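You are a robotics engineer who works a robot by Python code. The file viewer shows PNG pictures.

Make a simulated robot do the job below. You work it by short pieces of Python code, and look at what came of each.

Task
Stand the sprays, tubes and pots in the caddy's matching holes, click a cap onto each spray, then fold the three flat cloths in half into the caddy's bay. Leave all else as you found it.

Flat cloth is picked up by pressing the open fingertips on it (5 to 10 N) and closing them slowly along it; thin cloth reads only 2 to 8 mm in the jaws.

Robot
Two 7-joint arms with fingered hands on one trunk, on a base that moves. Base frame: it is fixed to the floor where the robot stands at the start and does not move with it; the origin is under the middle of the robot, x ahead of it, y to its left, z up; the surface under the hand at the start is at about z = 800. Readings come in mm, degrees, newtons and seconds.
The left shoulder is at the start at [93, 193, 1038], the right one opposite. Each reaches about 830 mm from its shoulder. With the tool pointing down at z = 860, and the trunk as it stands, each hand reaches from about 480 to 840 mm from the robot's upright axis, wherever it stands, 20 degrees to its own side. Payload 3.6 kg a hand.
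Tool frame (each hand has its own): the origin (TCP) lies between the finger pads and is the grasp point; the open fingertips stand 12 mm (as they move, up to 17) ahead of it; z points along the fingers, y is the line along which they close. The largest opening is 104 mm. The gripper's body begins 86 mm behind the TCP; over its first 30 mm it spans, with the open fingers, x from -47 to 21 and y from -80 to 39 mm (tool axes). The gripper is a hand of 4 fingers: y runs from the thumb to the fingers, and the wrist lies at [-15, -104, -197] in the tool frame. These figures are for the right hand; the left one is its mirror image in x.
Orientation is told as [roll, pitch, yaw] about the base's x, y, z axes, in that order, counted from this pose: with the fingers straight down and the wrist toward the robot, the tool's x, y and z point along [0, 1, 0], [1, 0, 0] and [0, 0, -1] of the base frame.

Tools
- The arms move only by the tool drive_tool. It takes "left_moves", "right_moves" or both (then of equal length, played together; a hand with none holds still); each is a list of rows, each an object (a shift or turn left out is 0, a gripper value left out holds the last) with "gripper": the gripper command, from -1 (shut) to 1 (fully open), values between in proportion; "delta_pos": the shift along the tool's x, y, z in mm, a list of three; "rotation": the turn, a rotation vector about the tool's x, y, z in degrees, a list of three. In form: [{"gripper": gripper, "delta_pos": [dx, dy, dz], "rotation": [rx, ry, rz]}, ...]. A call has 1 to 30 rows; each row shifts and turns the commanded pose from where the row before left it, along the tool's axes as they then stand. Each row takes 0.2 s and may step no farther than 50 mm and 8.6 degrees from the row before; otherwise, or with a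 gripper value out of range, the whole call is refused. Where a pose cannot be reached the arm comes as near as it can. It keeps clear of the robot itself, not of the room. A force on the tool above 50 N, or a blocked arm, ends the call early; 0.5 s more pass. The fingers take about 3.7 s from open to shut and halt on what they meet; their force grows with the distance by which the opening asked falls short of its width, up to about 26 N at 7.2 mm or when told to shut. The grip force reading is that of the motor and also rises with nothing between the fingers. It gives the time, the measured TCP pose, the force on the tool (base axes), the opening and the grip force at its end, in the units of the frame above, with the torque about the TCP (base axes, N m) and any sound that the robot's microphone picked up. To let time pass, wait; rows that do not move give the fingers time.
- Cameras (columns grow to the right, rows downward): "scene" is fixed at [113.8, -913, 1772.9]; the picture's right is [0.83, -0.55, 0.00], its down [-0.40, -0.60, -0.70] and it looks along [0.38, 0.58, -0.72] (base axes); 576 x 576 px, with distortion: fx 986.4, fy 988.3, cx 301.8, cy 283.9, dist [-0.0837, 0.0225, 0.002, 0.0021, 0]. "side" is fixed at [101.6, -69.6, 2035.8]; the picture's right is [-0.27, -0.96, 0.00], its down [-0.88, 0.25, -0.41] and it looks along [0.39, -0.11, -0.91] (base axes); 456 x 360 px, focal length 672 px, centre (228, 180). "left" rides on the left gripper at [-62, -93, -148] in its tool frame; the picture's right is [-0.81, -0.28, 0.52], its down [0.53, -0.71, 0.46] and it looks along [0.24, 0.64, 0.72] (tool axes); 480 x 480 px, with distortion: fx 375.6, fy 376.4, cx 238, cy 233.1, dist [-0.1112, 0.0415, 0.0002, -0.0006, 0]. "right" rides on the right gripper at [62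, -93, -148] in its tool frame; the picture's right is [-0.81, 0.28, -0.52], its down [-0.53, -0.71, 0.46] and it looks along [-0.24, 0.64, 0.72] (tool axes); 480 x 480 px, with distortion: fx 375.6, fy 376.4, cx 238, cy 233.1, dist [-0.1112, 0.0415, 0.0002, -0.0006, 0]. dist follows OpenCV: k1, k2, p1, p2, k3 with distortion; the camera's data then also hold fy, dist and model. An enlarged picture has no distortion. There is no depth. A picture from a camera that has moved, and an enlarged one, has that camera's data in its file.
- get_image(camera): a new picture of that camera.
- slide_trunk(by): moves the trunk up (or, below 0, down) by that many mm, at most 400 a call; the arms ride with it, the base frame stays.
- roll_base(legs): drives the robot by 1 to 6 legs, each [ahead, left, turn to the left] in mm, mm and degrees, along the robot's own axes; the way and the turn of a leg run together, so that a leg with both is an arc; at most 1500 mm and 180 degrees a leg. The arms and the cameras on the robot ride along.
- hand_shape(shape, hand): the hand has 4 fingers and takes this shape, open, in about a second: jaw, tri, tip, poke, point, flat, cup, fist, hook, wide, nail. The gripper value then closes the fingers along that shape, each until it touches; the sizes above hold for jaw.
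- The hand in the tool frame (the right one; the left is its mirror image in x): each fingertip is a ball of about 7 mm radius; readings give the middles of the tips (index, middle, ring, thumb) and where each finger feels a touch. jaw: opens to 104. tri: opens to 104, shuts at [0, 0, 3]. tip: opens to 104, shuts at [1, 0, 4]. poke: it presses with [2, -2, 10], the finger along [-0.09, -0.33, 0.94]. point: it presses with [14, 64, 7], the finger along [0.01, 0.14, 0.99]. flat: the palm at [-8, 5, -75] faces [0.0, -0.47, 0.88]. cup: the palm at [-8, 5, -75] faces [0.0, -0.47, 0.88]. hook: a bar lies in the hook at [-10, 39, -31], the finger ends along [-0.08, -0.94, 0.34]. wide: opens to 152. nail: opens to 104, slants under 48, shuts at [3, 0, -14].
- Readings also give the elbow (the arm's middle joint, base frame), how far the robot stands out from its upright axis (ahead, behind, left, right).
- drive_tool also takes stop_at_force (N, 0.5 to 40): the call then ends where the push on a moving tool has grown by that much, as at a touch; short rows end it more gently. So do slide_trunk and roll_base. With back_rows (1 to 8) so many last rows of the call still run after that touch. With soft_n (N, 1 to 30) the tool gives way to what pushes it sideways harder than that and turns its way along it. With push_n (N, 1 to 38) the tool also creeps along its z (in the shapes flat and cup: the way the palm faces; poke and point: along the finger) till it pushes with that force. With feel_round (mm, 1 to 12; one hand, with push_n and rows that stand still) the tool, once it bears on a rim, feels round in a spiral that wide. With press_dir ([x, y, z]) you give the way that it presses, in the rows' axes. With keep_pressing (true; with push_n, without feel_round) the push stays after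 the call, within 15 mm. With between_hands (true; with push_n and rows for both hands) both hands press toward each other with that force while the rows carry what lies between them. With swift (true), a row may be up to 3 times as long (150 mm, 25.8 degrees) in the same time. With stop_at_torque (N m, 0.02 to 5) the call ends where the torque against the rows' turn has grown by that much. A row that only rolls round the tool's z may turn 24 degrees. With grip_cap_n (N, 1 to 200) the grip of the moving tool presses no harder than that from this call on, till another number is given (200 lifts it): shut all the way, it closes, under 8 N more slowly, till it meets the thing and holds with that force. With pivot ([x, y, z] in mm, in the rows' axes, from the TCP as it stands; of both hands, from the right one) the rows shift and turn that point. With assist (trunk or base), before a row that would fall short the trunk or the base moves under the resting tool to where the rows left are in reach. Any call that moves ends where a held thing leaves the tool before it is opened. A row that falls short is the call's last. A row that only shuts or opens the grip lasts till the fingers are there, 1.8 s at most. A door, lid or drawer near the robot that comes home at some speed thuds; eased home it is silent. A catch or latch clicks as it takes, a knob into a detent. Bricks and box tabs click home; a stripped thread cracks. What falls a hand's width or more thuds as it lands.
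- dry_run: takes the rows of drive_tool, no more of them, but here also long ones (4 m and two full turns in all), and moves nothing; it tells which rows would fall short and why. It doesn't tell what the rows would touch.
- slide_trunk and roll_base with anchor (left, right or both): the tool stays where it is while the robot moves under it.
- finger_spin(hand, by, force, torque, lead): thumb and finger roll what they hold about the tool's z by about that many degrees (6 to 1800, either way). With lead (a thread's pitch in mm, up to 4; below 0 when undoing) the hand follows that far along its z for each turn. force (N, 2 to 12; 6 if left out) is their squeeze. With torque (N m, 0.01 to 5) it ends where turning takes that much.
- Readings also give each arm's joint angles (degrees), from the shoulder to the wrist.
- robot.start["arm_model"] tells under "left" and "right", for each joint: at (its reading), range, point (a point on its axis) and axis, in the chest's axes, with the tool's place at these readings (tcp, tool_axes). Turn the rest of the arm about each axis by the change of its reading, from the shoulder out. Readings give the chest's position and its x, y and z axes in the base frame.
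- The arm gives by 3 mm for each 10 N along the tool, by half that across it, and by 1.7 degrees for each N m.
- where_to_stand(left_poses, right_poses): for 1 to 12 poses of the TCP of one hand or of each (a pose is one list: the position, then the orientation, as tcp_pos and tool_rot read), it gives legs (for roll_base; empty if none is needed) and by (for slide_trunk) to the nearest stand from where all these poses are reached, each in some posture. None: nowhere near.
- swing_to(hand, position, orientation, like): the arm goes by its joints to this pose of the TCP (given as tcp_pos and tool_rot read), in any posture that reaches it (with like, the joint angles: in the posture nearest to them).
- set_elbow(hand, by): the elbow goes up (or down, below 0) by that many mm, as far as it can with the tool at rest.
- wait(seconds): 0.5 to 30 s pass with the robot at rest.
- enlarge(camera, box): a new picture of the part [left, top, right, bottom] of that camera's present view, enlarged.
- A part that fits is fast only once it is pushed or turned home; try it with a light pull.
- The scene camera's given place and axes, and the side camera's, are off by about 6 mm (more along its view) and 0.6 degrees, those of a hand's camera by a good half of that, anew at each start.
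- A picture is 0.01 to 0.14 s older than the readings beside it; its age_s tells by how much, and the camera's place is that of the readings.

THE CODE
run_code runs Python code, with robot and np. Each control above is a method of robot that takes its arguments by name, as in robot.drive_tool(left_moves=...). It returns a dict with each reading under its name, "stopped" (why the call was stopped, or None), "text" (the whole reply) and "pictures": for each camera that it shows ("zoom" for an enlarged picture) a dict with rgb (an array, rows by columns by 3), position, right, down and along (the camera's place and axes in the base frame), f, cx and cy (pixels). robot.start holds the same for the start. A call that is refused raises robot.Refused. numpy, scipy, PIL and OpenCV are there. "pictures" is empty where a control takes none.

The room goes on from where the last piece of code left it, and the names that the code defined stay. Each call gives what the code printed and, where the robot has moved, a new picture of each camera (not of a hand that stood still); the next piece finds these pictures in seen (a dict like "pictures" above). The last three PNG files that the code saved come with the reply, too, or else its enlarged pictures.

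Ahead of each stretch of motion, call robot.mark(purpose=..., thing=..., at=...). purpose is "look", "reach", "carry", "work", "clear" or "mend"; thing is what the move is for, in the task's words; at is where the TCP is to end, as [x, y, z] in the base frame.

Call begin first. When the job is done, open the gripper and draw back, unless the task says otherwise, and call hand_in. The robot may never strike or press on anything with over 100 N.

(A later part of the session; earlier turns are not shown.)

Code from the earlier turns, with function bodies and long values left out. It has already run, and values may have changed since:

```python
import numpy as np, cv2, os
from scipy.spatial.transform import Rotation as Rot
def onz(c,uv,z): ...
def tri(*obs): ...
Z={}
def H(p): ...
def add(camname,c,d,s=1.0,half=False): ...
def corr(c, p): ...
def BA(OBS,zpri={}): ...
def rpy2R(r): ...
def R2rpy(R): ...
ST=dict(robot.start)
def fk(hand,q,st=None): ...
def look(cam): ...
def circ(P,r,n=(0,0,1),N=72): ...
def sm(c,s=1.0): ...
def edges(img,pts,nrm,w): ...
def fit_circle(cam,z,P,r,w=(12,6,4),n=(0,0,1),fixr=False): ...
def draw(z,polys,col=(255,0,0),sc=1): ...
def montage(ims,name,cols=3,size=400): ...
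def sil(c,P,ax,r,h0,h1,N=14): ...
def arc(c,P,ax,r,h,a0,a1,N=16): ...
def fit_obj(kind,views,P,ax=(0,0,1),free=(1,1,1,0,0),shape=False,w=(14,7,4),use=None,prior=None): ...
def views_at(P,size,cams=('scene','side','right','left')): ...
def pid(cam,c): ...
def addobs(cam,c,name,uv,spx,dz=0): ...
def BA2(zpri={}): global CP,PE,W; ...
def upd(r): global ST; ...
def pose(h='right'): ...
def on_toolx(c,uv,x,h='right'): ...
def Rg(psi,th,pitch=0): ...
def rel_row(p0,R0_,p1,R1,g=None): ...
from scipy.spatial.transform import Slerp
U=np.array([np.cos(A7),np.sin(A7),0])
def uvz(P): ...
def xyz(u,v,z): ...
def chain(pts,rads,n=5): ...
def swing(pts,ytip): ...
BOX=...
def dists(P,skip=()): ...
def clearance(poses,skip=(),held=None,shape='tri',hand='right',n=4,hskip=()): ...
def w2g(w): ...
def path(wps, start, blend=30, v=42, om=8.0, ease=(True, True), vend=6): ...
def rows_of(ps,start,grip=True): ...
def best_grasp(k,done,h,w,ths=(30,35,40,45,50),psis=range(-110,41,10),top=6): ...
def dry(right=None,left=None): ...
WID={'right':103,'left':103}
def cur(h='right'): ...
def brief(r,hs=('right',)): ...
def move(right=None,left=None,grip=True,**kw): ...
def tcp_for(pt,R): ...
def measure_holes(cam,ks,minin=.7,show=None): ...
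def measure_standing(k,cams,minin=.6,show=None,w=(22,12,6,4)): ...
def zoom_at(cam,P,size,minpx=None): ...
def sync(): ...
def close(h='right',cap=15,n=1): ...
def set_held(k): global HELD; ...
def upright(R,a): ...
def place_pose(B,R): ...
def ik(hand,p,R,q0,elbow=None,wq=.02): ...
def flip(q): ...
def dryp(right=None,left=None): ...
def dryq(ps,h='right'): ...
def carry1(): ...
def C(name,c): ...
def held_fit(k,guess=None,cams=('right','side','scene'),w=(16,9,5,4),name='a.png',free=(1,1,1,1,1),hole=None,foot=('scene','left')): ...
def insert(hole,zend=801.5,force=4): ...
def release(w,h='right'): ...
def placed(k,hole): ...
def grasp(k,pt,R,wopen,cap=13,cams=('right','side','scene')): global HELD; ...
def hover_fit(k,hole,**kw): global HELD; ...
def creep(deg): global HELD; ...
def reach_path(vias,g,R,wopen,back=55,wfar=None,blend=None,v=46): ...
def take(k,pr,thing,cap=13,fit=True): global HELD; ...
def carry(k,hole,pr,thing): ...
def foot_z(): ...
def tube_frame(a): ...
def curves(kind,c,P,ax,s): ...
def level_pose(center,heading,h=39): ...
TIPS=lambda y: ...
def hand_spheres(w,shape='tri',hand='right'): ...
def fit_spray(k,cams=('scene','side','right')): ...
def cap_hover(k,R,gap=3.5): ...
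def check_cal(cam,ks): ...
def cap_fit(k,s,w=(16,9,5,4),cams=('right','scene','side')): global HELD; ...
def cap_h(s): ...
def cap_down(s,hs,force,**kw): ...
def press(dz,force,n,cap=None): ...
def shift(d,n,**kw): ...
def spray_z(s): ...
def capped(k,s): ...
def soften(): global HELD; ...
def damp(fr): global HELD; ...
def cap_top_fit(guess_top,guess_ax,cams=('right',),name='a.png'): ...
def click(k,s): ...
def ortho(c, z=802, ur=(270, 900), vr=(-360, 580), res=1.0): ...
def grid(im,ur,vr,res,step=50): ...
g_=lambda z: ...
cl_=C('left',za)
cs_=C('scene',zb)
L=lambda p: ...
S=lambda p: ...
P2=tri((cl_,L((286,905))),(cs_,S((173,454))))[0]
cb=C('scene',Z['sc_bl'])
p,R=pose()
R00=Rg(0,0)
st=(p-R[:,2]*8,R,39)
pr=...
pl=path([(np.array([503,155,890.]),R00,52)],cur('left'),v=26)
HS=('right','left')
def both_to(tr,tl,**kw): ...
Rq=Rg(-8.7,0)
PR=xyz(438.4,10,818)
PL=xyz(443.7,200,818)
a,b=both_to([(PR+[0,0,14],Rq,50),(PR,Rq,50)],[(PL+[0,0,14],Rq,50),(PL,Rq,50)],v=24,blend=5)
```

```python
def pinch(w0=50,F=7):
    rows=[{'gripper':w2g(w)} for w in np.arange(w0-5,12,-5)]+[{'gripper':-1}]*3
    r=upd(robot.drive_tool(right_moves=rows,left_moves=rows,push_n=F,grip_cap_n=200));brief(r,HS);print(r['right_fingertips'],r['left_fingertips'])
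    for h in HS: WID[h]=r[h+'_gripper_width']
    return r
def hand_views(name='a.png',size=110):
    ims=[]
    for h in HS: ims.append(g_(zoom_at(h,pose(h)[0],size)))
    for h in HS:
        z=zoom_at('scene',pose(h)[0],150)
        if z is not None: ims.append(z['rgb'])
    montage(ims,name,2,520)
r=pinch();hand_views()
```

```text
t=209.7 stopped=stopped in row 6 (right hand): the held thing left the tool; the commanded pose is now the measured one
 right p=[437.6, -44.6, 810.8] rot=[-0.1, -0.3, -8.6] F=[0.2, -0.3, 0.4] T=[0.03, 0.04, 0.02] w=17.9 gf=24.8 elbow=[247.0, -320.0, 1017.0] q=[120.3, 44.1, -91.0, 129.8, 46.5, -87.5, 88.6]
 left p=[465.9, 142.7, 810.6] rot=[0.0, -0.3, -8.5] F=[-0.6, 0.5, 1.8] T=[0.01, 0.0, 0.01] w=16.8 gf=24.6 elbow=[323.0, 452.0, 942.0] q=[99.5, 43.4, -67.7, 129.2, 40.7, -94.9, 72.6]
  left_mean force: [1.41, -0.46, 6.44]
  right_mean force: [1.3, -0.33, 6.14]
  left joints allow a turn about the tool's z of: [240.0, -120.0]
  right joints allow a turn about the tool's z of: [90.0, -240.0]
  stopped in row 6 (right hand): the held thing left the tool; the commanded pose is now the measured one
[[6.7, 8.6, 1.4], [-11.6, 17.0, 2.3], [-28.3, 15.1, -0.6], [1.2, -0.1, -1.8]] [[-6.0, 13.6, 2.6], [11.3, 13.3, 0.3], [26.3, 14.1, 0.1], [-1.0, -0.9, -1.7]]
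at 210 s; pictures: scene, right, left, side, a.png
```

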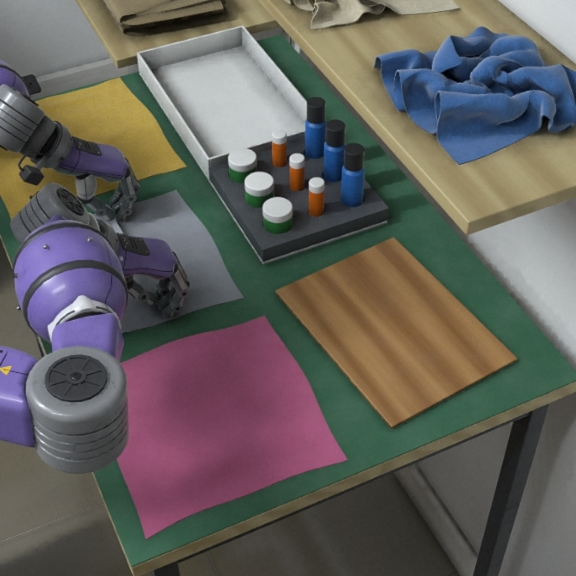

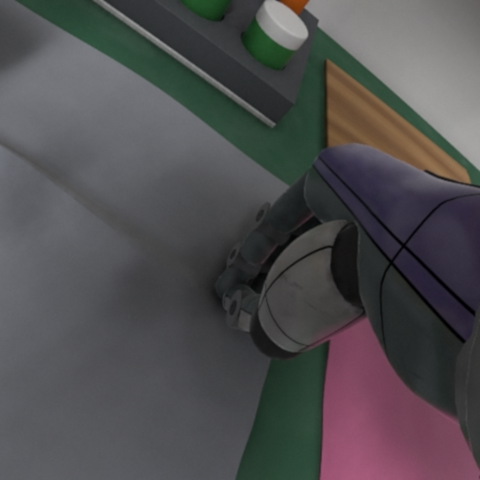

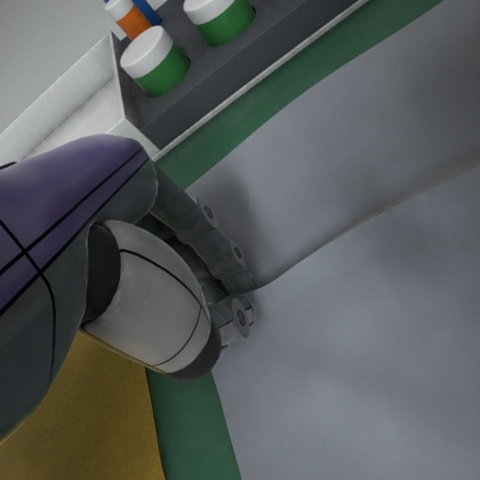

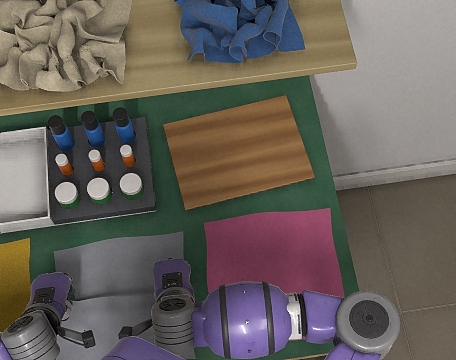

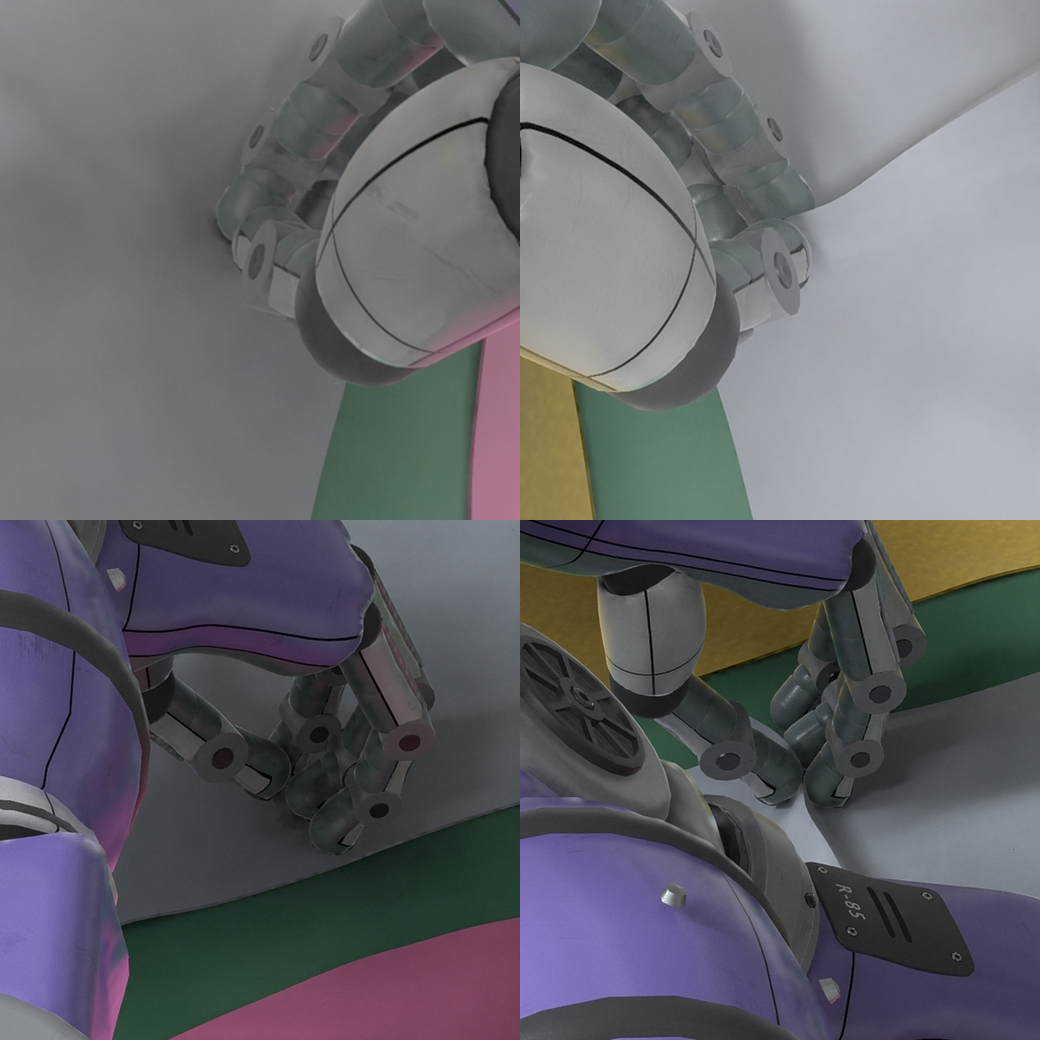

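```python
def top_view(name,ur,vr,z=802,cams=('scene','side','right','left'),res=.8):
    ims=[]
    for n in cams:
        if n in('scene','side'): c=zoom_at(n,xyz(np.mean(ur),np.mean(vr),z),max(ur[1]-ur[0],vr[1]-vr[0])*1.3)
        else: c=look(n)
        if c is None: continue
        ims.append(grid(ortho(C(n,c),z,ur,vr,res),ur,vr,res))
    montage(ims,name,2,max(ims[0].shape[:2])*3//2 if max(ims[0].shape[:2])<560 else 780)
top_view('b.png',(280,620),(-70,270))
ims=[g_(zoom_at('right',pose()[0]+[0,15,-5],50)),g_(zoom_at('left',pose('left')[0]+[0,-15,-5],50)),g_(zoom_at('scene',pose()[0]+[0,-5,0],60))]
montage(ims,'a.png',3,520)
```

```text
at 210 s; pictures: b.png, a.png
```

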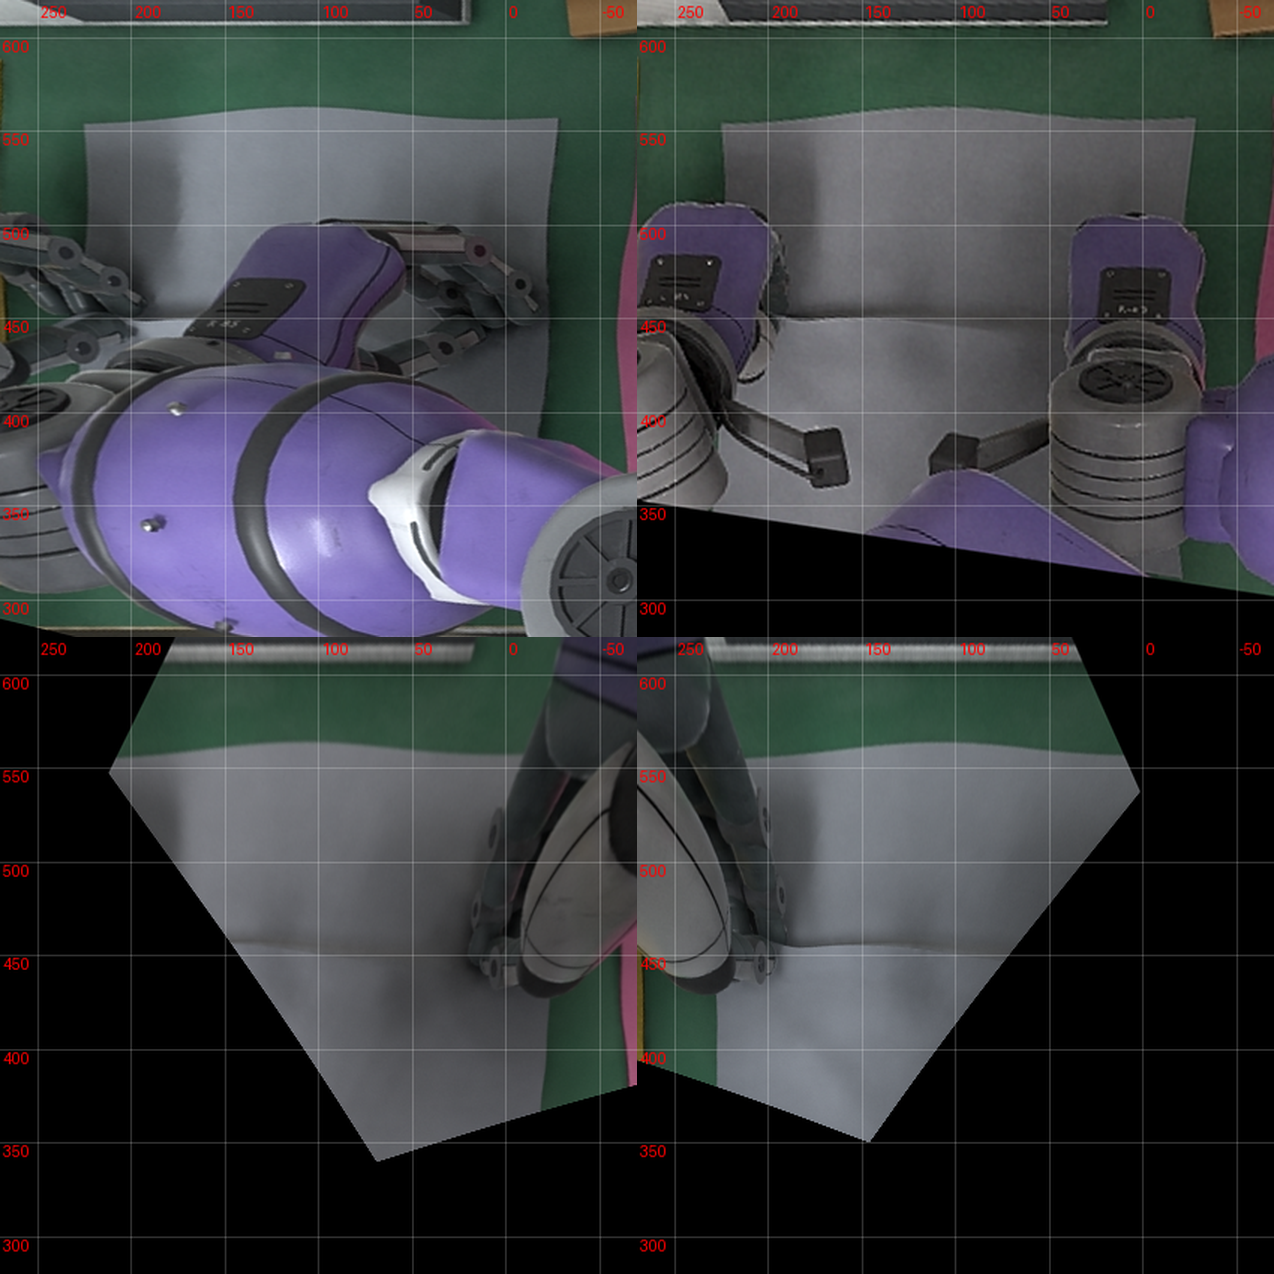

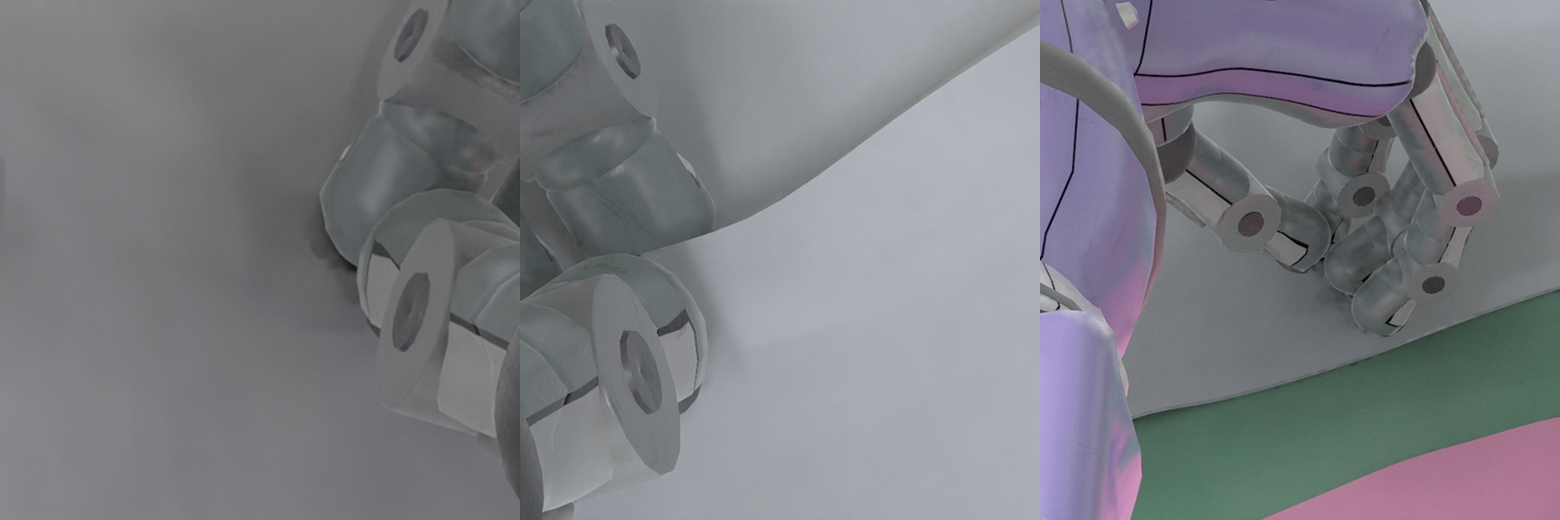

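```python
robot.mark(purpose='mend',thing='grey cloth',at=xyz(435,10,812).tolist())
def tool_row(h,d,g=None):
    r_={'delta_pos':(pose(h)[1].T@np.array(d,float)).tolist()}
    if g is not None: r_['gripper']=g
    return r_
W0=90
rows={}
for h,tg in(('right',xyz(435.0,10,817)),('left',xyz(437.5,200,817))):
    p=pose(h)[0];d=tg-p
    rows[h+'_moves']=[tool_row(h,[0,0,3],w2g(26)),tool_row(h,[0,0,6],w2g(W0)),tool_row(h,[d[0],d[1],0]),{'gripper':w2g(W0)},tool_row(h,[0,0,d[2]-9])]
r=upd(robot.drive_tool(**rows));brief(r,HS)
for h in HS: WID[h]=W0
print(r['right_fingertips'],r['left_fingertips'])
top_view('b.png',(280,620),(-70,270));hand_views(size=150)
```

```text
t=211.4 stopped=None
 right p=[432.8, -44.7, 816.8] rot=[-0.1, -0.3, -8.6] F=[-0.3, 0.3, 0.5] T=[-0.02, 0.04, -0.01] w=91.6 gf=0.1 elbow=[246.0, -322.0, 1019.0] q=[120.6, 44.4, -90.2, 131.0, 47.4, -88.5, 88.8]
 left p=[459.2, 144.1, 817.5] rot=[0.0, -0.3, -8.5] F=[0.0, 0.0, 0.3] T=[0.0, 0.01, -0.01] w=89.9 gf=0.1 elbow=[323.0, 453.0, 944.0] q=[99.8, 43.6, -66.9, 130.9, 41.6, -96.4, 73.2]
  left joints allow a turn about the tool's z of: [240.0, -90.0]
  right joints allow a turn about the tool's z of: [90.0, -240.0]
[[6.3, 53.2, 3.7], [-11.5, 52.8, 3.9], [-27.9, 52.2, 0.0], [1.0, -52.5, 2.7]] [[-5.9, 52.4, 4.5], [11.7, 53.0, 3.9], [26.5, 52.8, 0.9], [0.4, -53.2, 3.0]]
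at 212 s; pictures: scene, right, left, side, b.png, a.png
```

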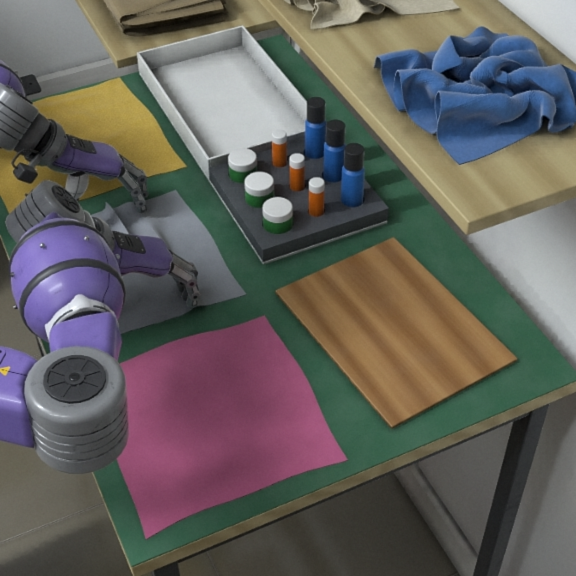

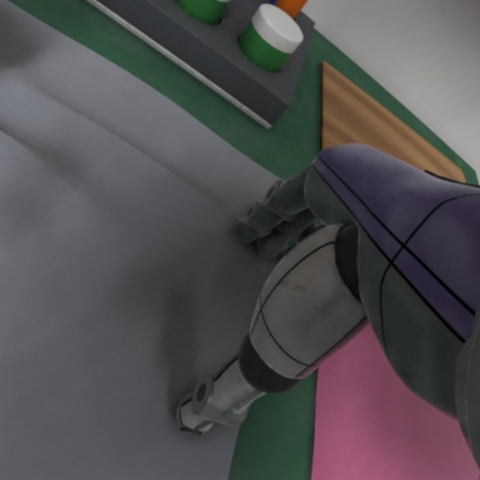

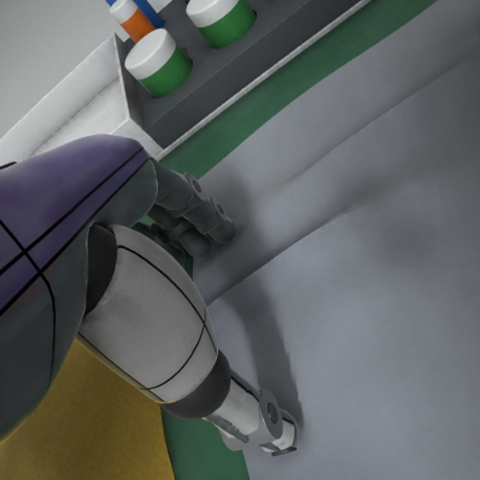

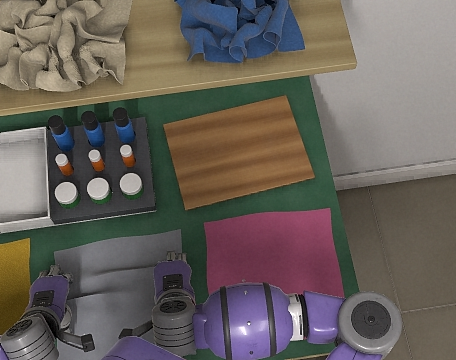

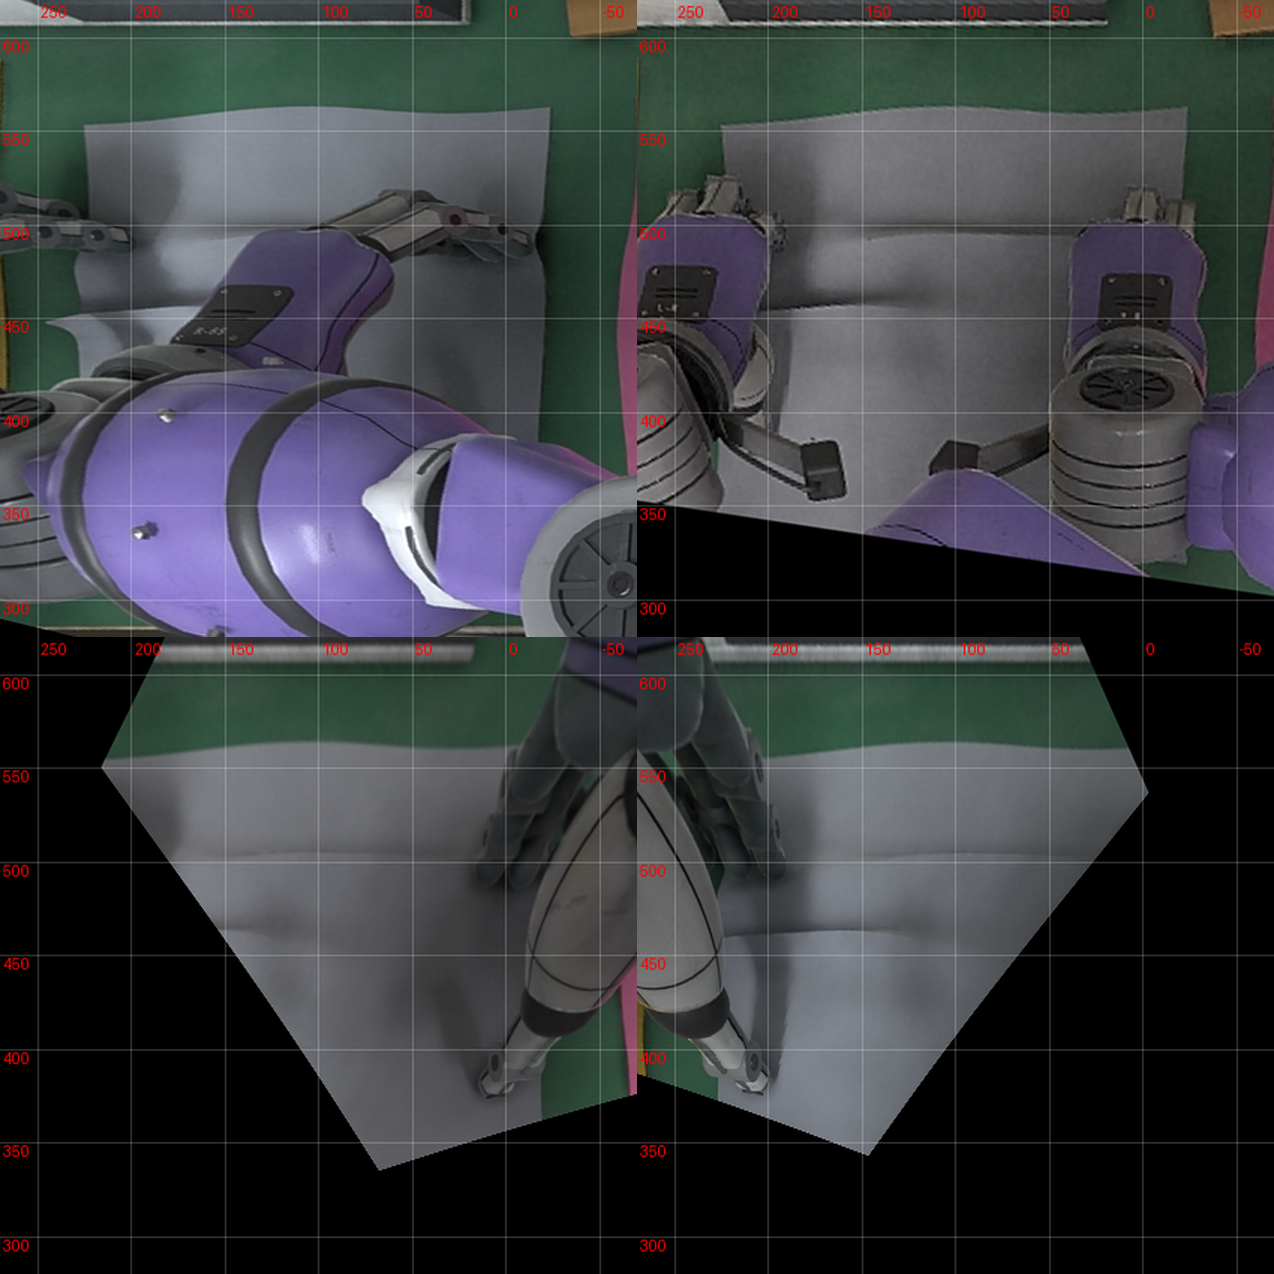

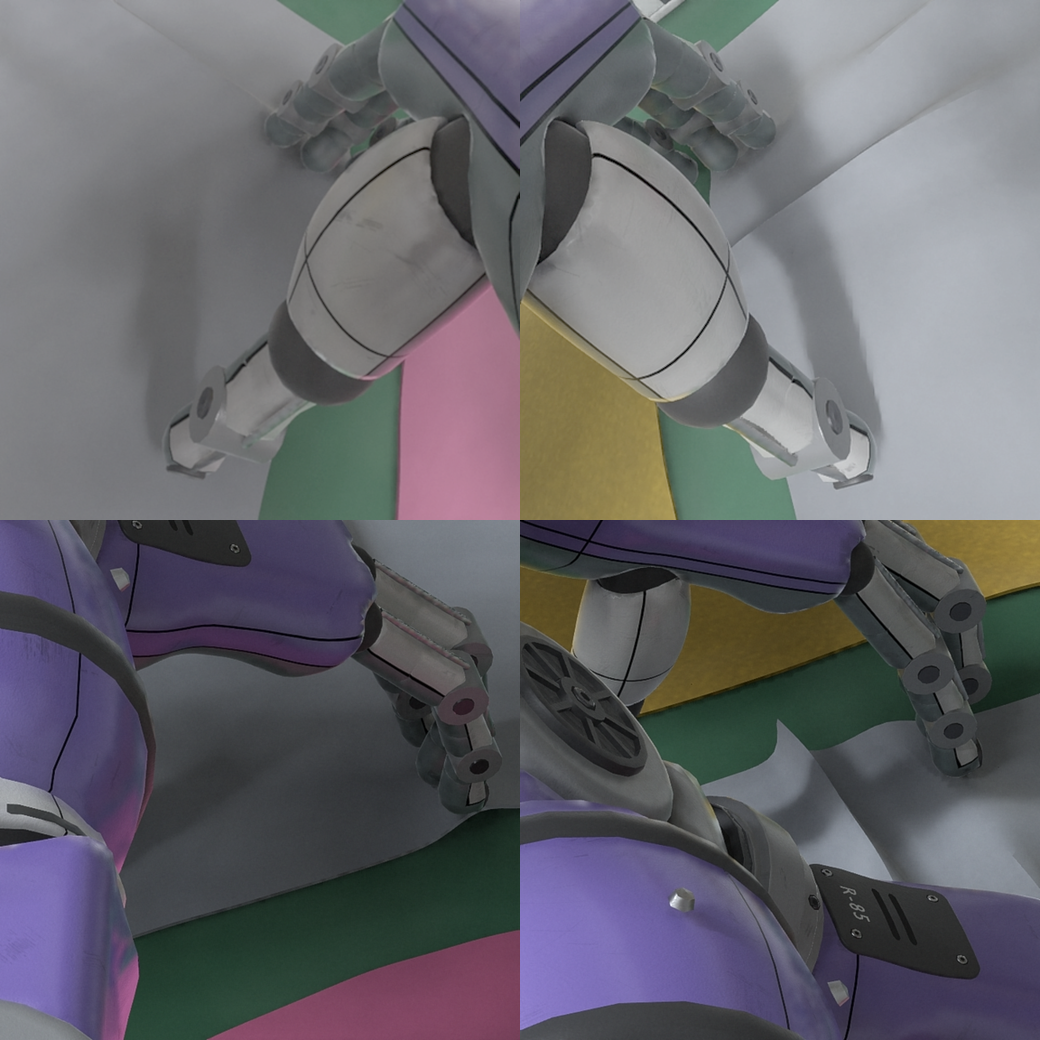

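```python
top_view('a.png',(280,620),(-70,270))
hand_views('b.png',160)
montage([look('scene')['rgb'],look('side')['rgb']],'c.png',2,700)
print({k:v for k,v in ST.items() if 'fingert' in k or 'touch' in k or 'force' in k})
```

```text
{'left_ft_force': [0.0, 0.0, 0.3], 'left_gripper_force': 0.1, 'left_fingertips': [[-5.9, 52.4, 4.5], [11.7, 53.0, 3.9], [26.5, 52.8, 0.9], [0.4, -53.2, 3.0]], 'right_ft_force': [-0.3, 0.3, 0.5], 'right_gripper_force': 0.1, 'right_fingertips': [[6.3, 53.2, 3.7], [-11.5, 52.8, 3.9], [-27.9, 52.2, 0.0], [1.0, -52.5, 2.7]], 'left_mean force': [1.41, -0.46, 6.44], 'right_mean force': [1.3, -0.33, 6.14], 'right_touch': [[8.1, 13.1, 2.4], [-7.0, 13.2, 9.1], None, [1.9, -13.1, 2.6]]}
at 212 s; pictures: a.png, b.png, c.png
```

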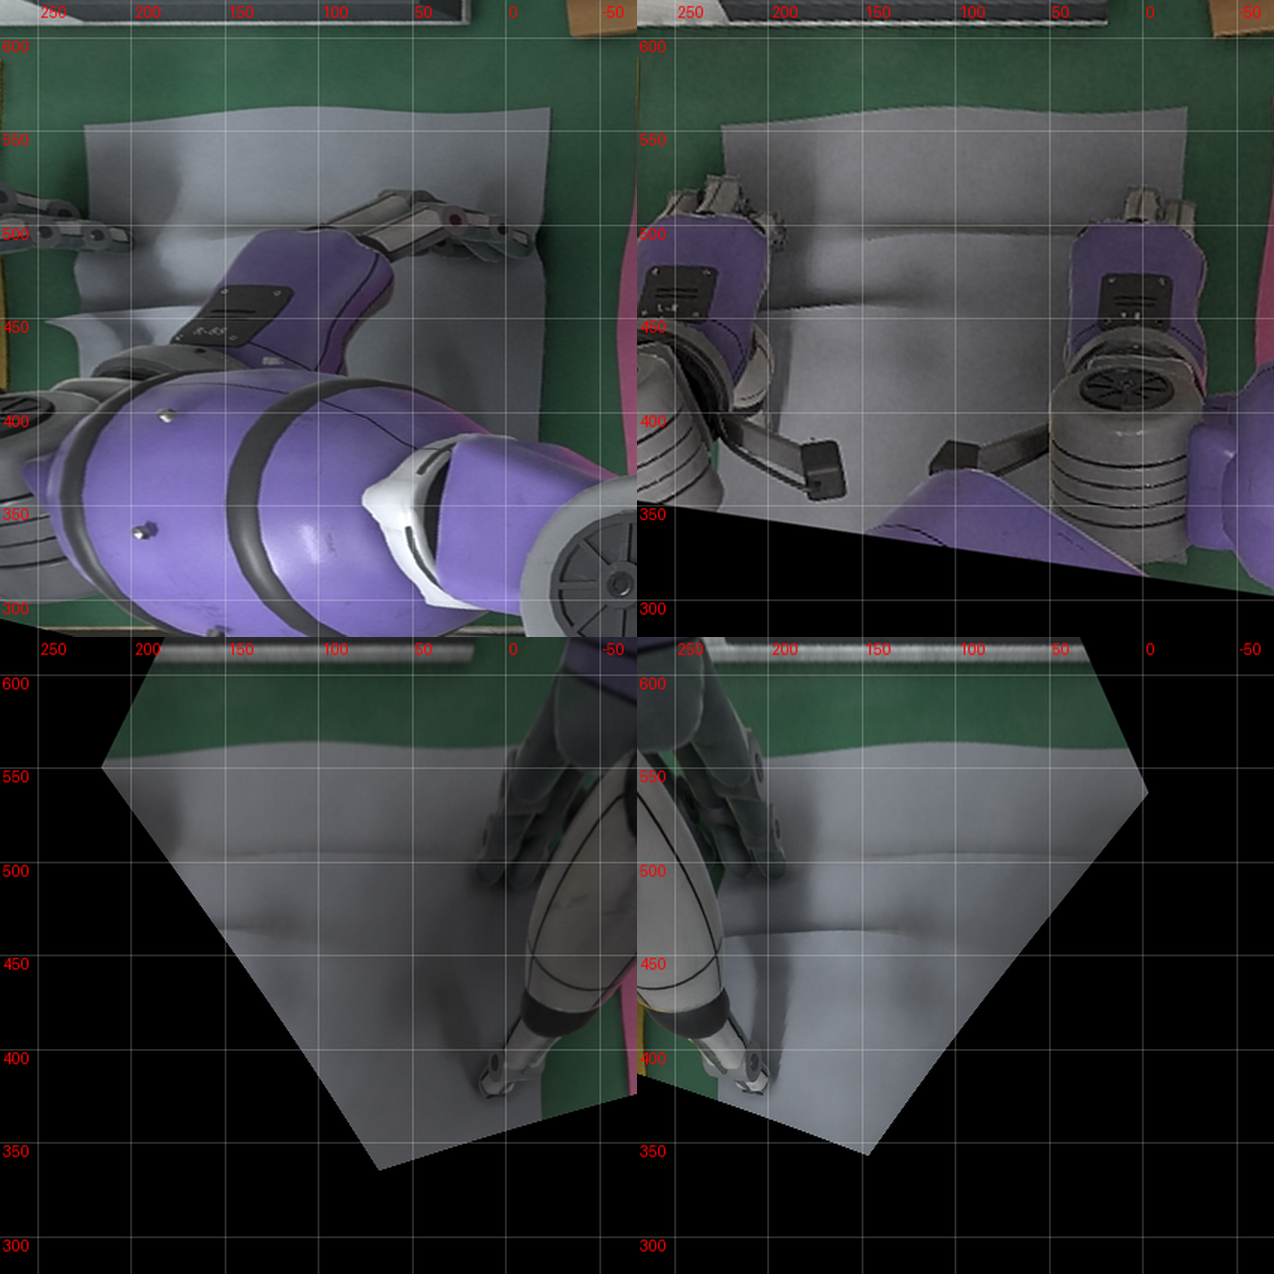

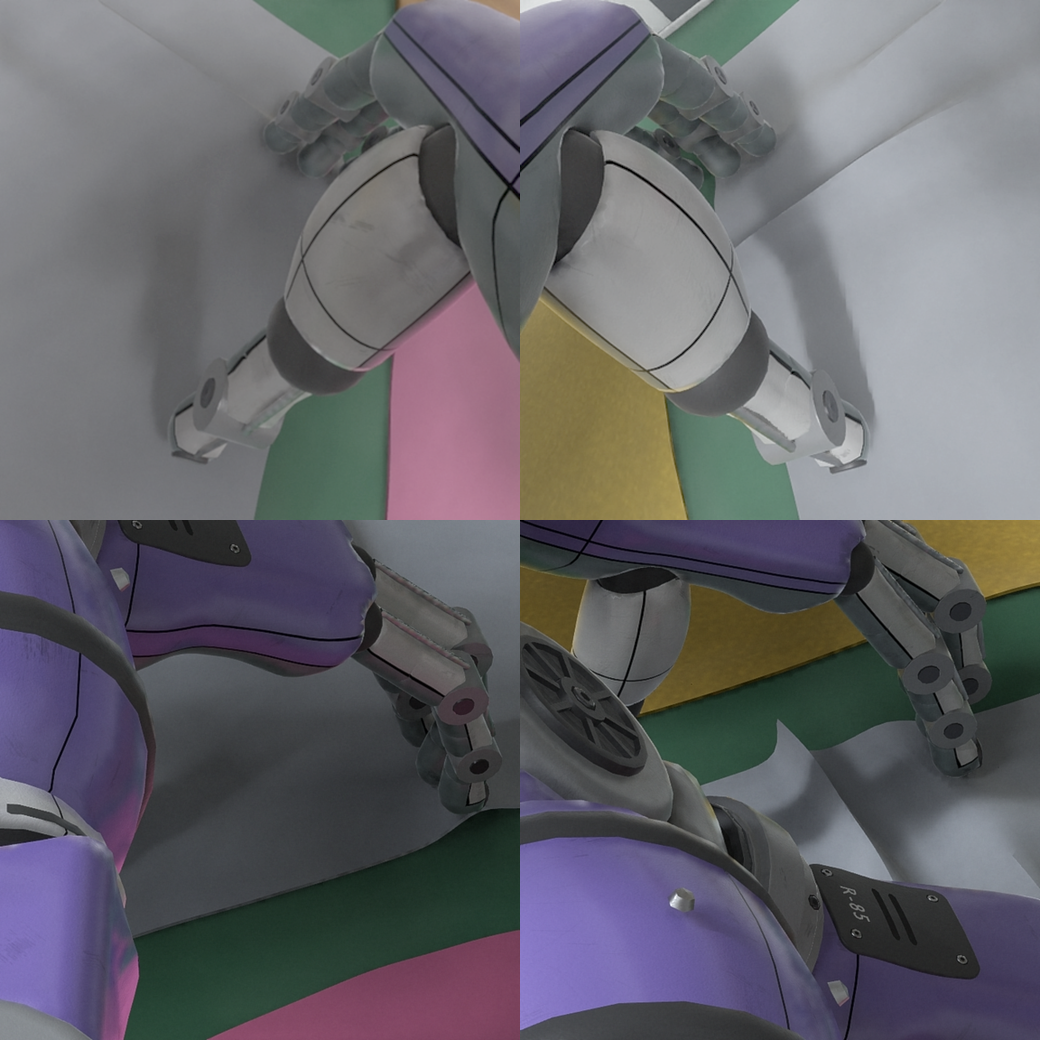

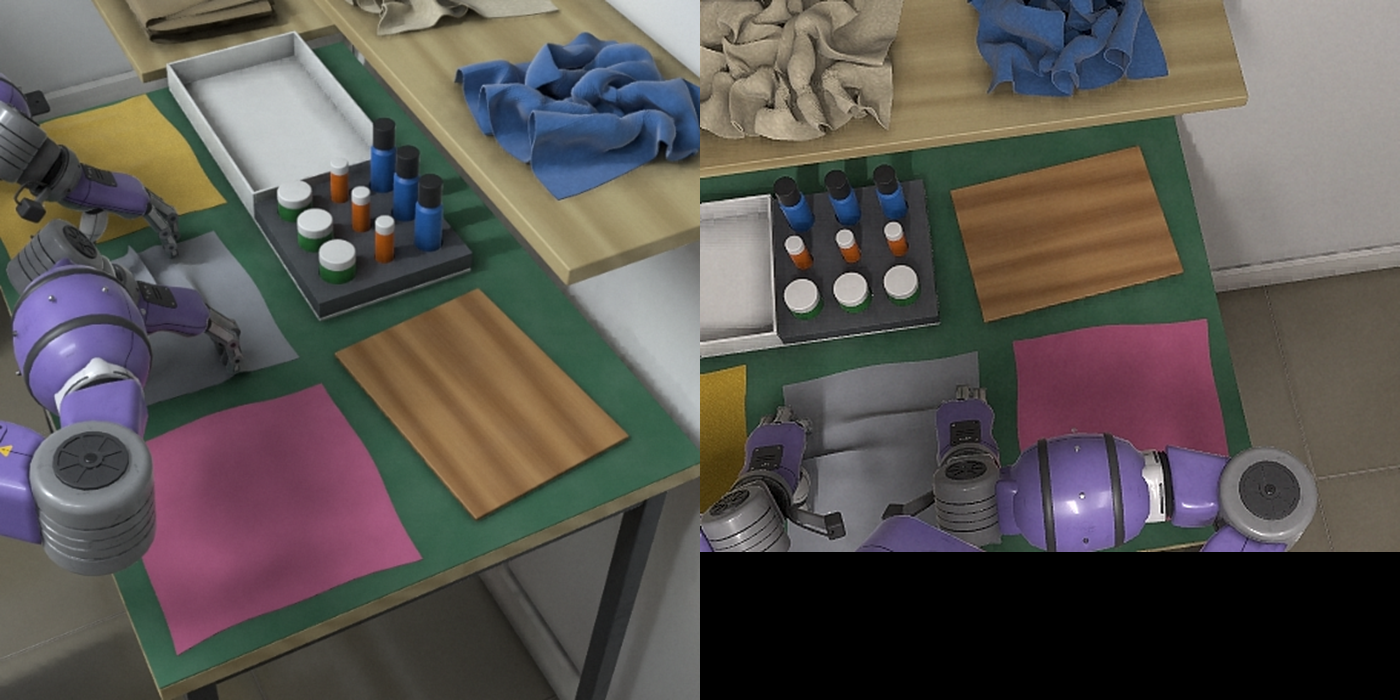

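```python
robot.mark(purpose='reach',thing='grey cloth',at=xyz(441,10,812).tolist())
rr=[tool_row('right',U*3+[0,0,-0.5]),tool_row('right',U*3+[0,0,-1.5])]+[{'delta_pos':[0,0,0]}]*7
rl=[tool_row('left',[0,0,-1]),tool_row('left',[0,0,-1.5])]+[{'delta_pos':[0,0,0]}]*7
r=upd(robot.drive_tool(right_moves=rr,left_moves=rl,push_n=8));brief(r,HS)
print(r['right_fingertips'],r['left_fingertips'])
for h in HS: print(h,uvz(pose(h)[0]))
hand_views('b.png',160)
```

```text
t=214.0 stopped=None
 right p=[438.6, -44.7, 812.4] rot=[-0.1, -0.6, -8.7] F=[-2.6, -0.1, 10.0] T=[-0.04, 0.1, -0.1] w=94.1 gf=2.5 elbow=[247.0, -320.0, 1015.0] q=[119.8, 44.0, -90.4, 129.6, 46.3, -87.9, 88.3]
 left p=[458.8, 144.1, 811.5] rot=[0.0, -0.8, -8.5] F=[0.1, -0.3, 8.7] T=[0.07, -0.08, 0.03] w=90.4 gf=0.1 elbow=[321.0, 454.0, 940.0] q=[98.8, 43.7, -67.5, 130.9, 39.8, -95.7, 73.4]
  left_mean force: [0.16, -0.1, 8.37]
  right_mean force: [-2.61, -0.41, 8.94]
  left joints allow a turn about the tool's z of: [240.0, -90.0]
  right joints allow a turn about the tool's z of: [90.0, -240.0]
[[6.3, 53.2, 3.7], [-11.5, 52.8, 3.9], [-27.9, 52.2, 0.0], [1.0, -52.5, 2.7]] [[-5.9, 52.4, 4.5], [11.7, 53.0, 3.9], [26.5, 52.8, 0.9], [-0.3, -54.3, 3.2]]
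right [440.8  10.2 812.4]
left [437.3 200.1 811.5]
at 214 s; pictures: scene, right, left, side, b.png
```

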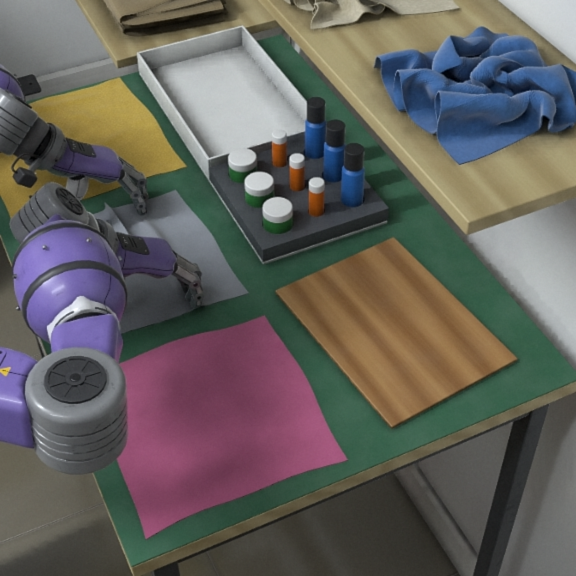

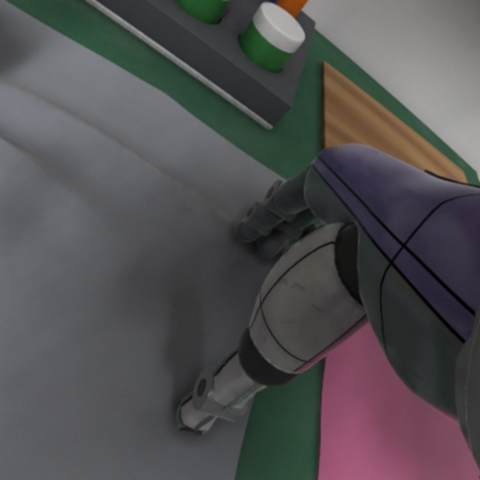

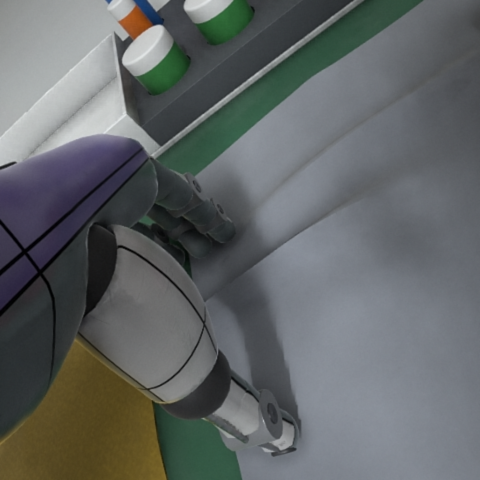

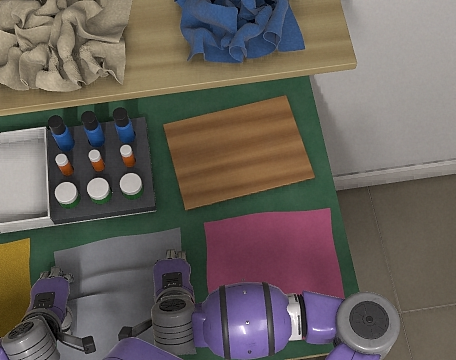

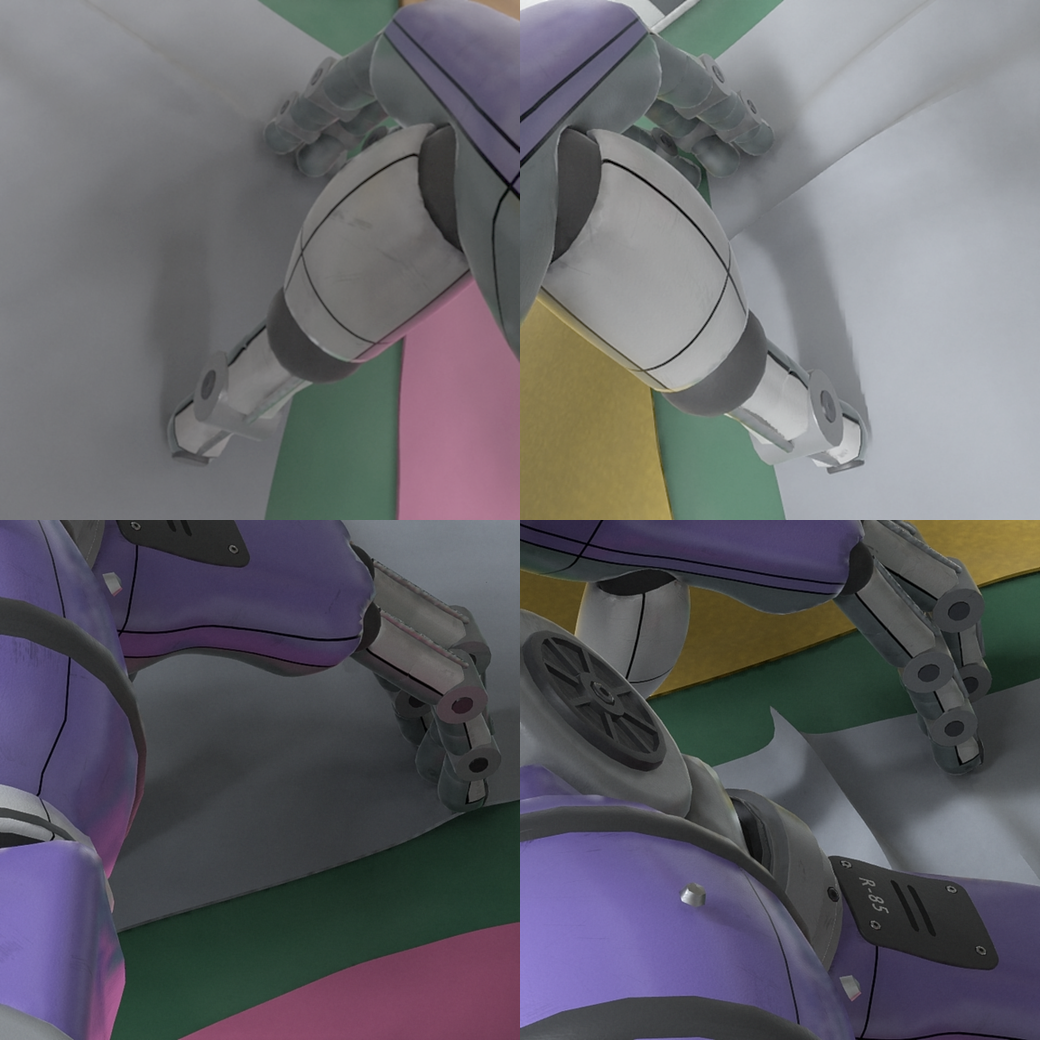

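```python
def gather(w0,w1,F=8,step=4,shift=.5,tail=0,**kw):
    ws=np.linspace(w0,w1,int(round((w0-w1)/step))+1)
    rows=[{'gripper':w2g(w),'delta_pos':[0,-shift*(a-w),0]} for a,w in zip(ws[:-1],ws[1:])]+[{'delta_pos':[0,0,0]}]*tail
    r=upd(robot.drive_tool(right_moves=rows,left_moves=rows,push_n=F,**kw));brief(r,HS);print(r['right_fingertips'],r['left_fingertips'])
    for h in HS: WID[h]=w1;print(h,uvz(pose(h)[0]))
    return r
robot.mark(purpose='work',thing='grey cloth',at=xyz(425,10,812).tolist())
r=gather(90,58)
top_view('a.png',(280,620),(-70,270))
hand_views('b.png',160)
```

```text
t=216.1 stopped=None
 right p=[422.8, -41.9, 811.7] rot=[0.0, -0.5, -8.6] F=[-1.0, 0.2, 4.9] T=[0.0, -0.07, 0.0] w=66.6 gf=5.4 elbow=[245.0, -321.0, 1013.0] q=[119.3, 44.4, -90.3, 132.8, 45.9, -89.8, 90.2]
 left p=[443.2, 146.4, 811.9] rot=[0.0, -0.6, -8.5] F=[-0.6, 0.0, 6.2] T=[0.05, -0.09, 0.02] w=63.0 gf=3.7 elbow=[318.0, 457.0, 938.0] q=[98.1, 44.3, -67.3, 134.2, 39.8, -97.6, 75.0]
  left joints allow a turn about the tool's z of: [240.0, -90.0]
  right joints allow a turn about the tool's z of: [80.0, -250.0]
[[6.2, 37.2, 4.7], [-11.5, 36.9, 3.2], [-27.5, 35.6, 0.4], [-0.1, -45.3, 2.0]] [[-6.3, 39.5, 4.1], [11.0, 35.1, 4.1], [27.0, 36.5, 0.1], [0.4, -41.6, 3.4]]
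right [424.7  11.1 811.7]
left [421.5 200.4 811.9]
at 218 s; pictures: scene, right, left, side, a.png, b.png
```

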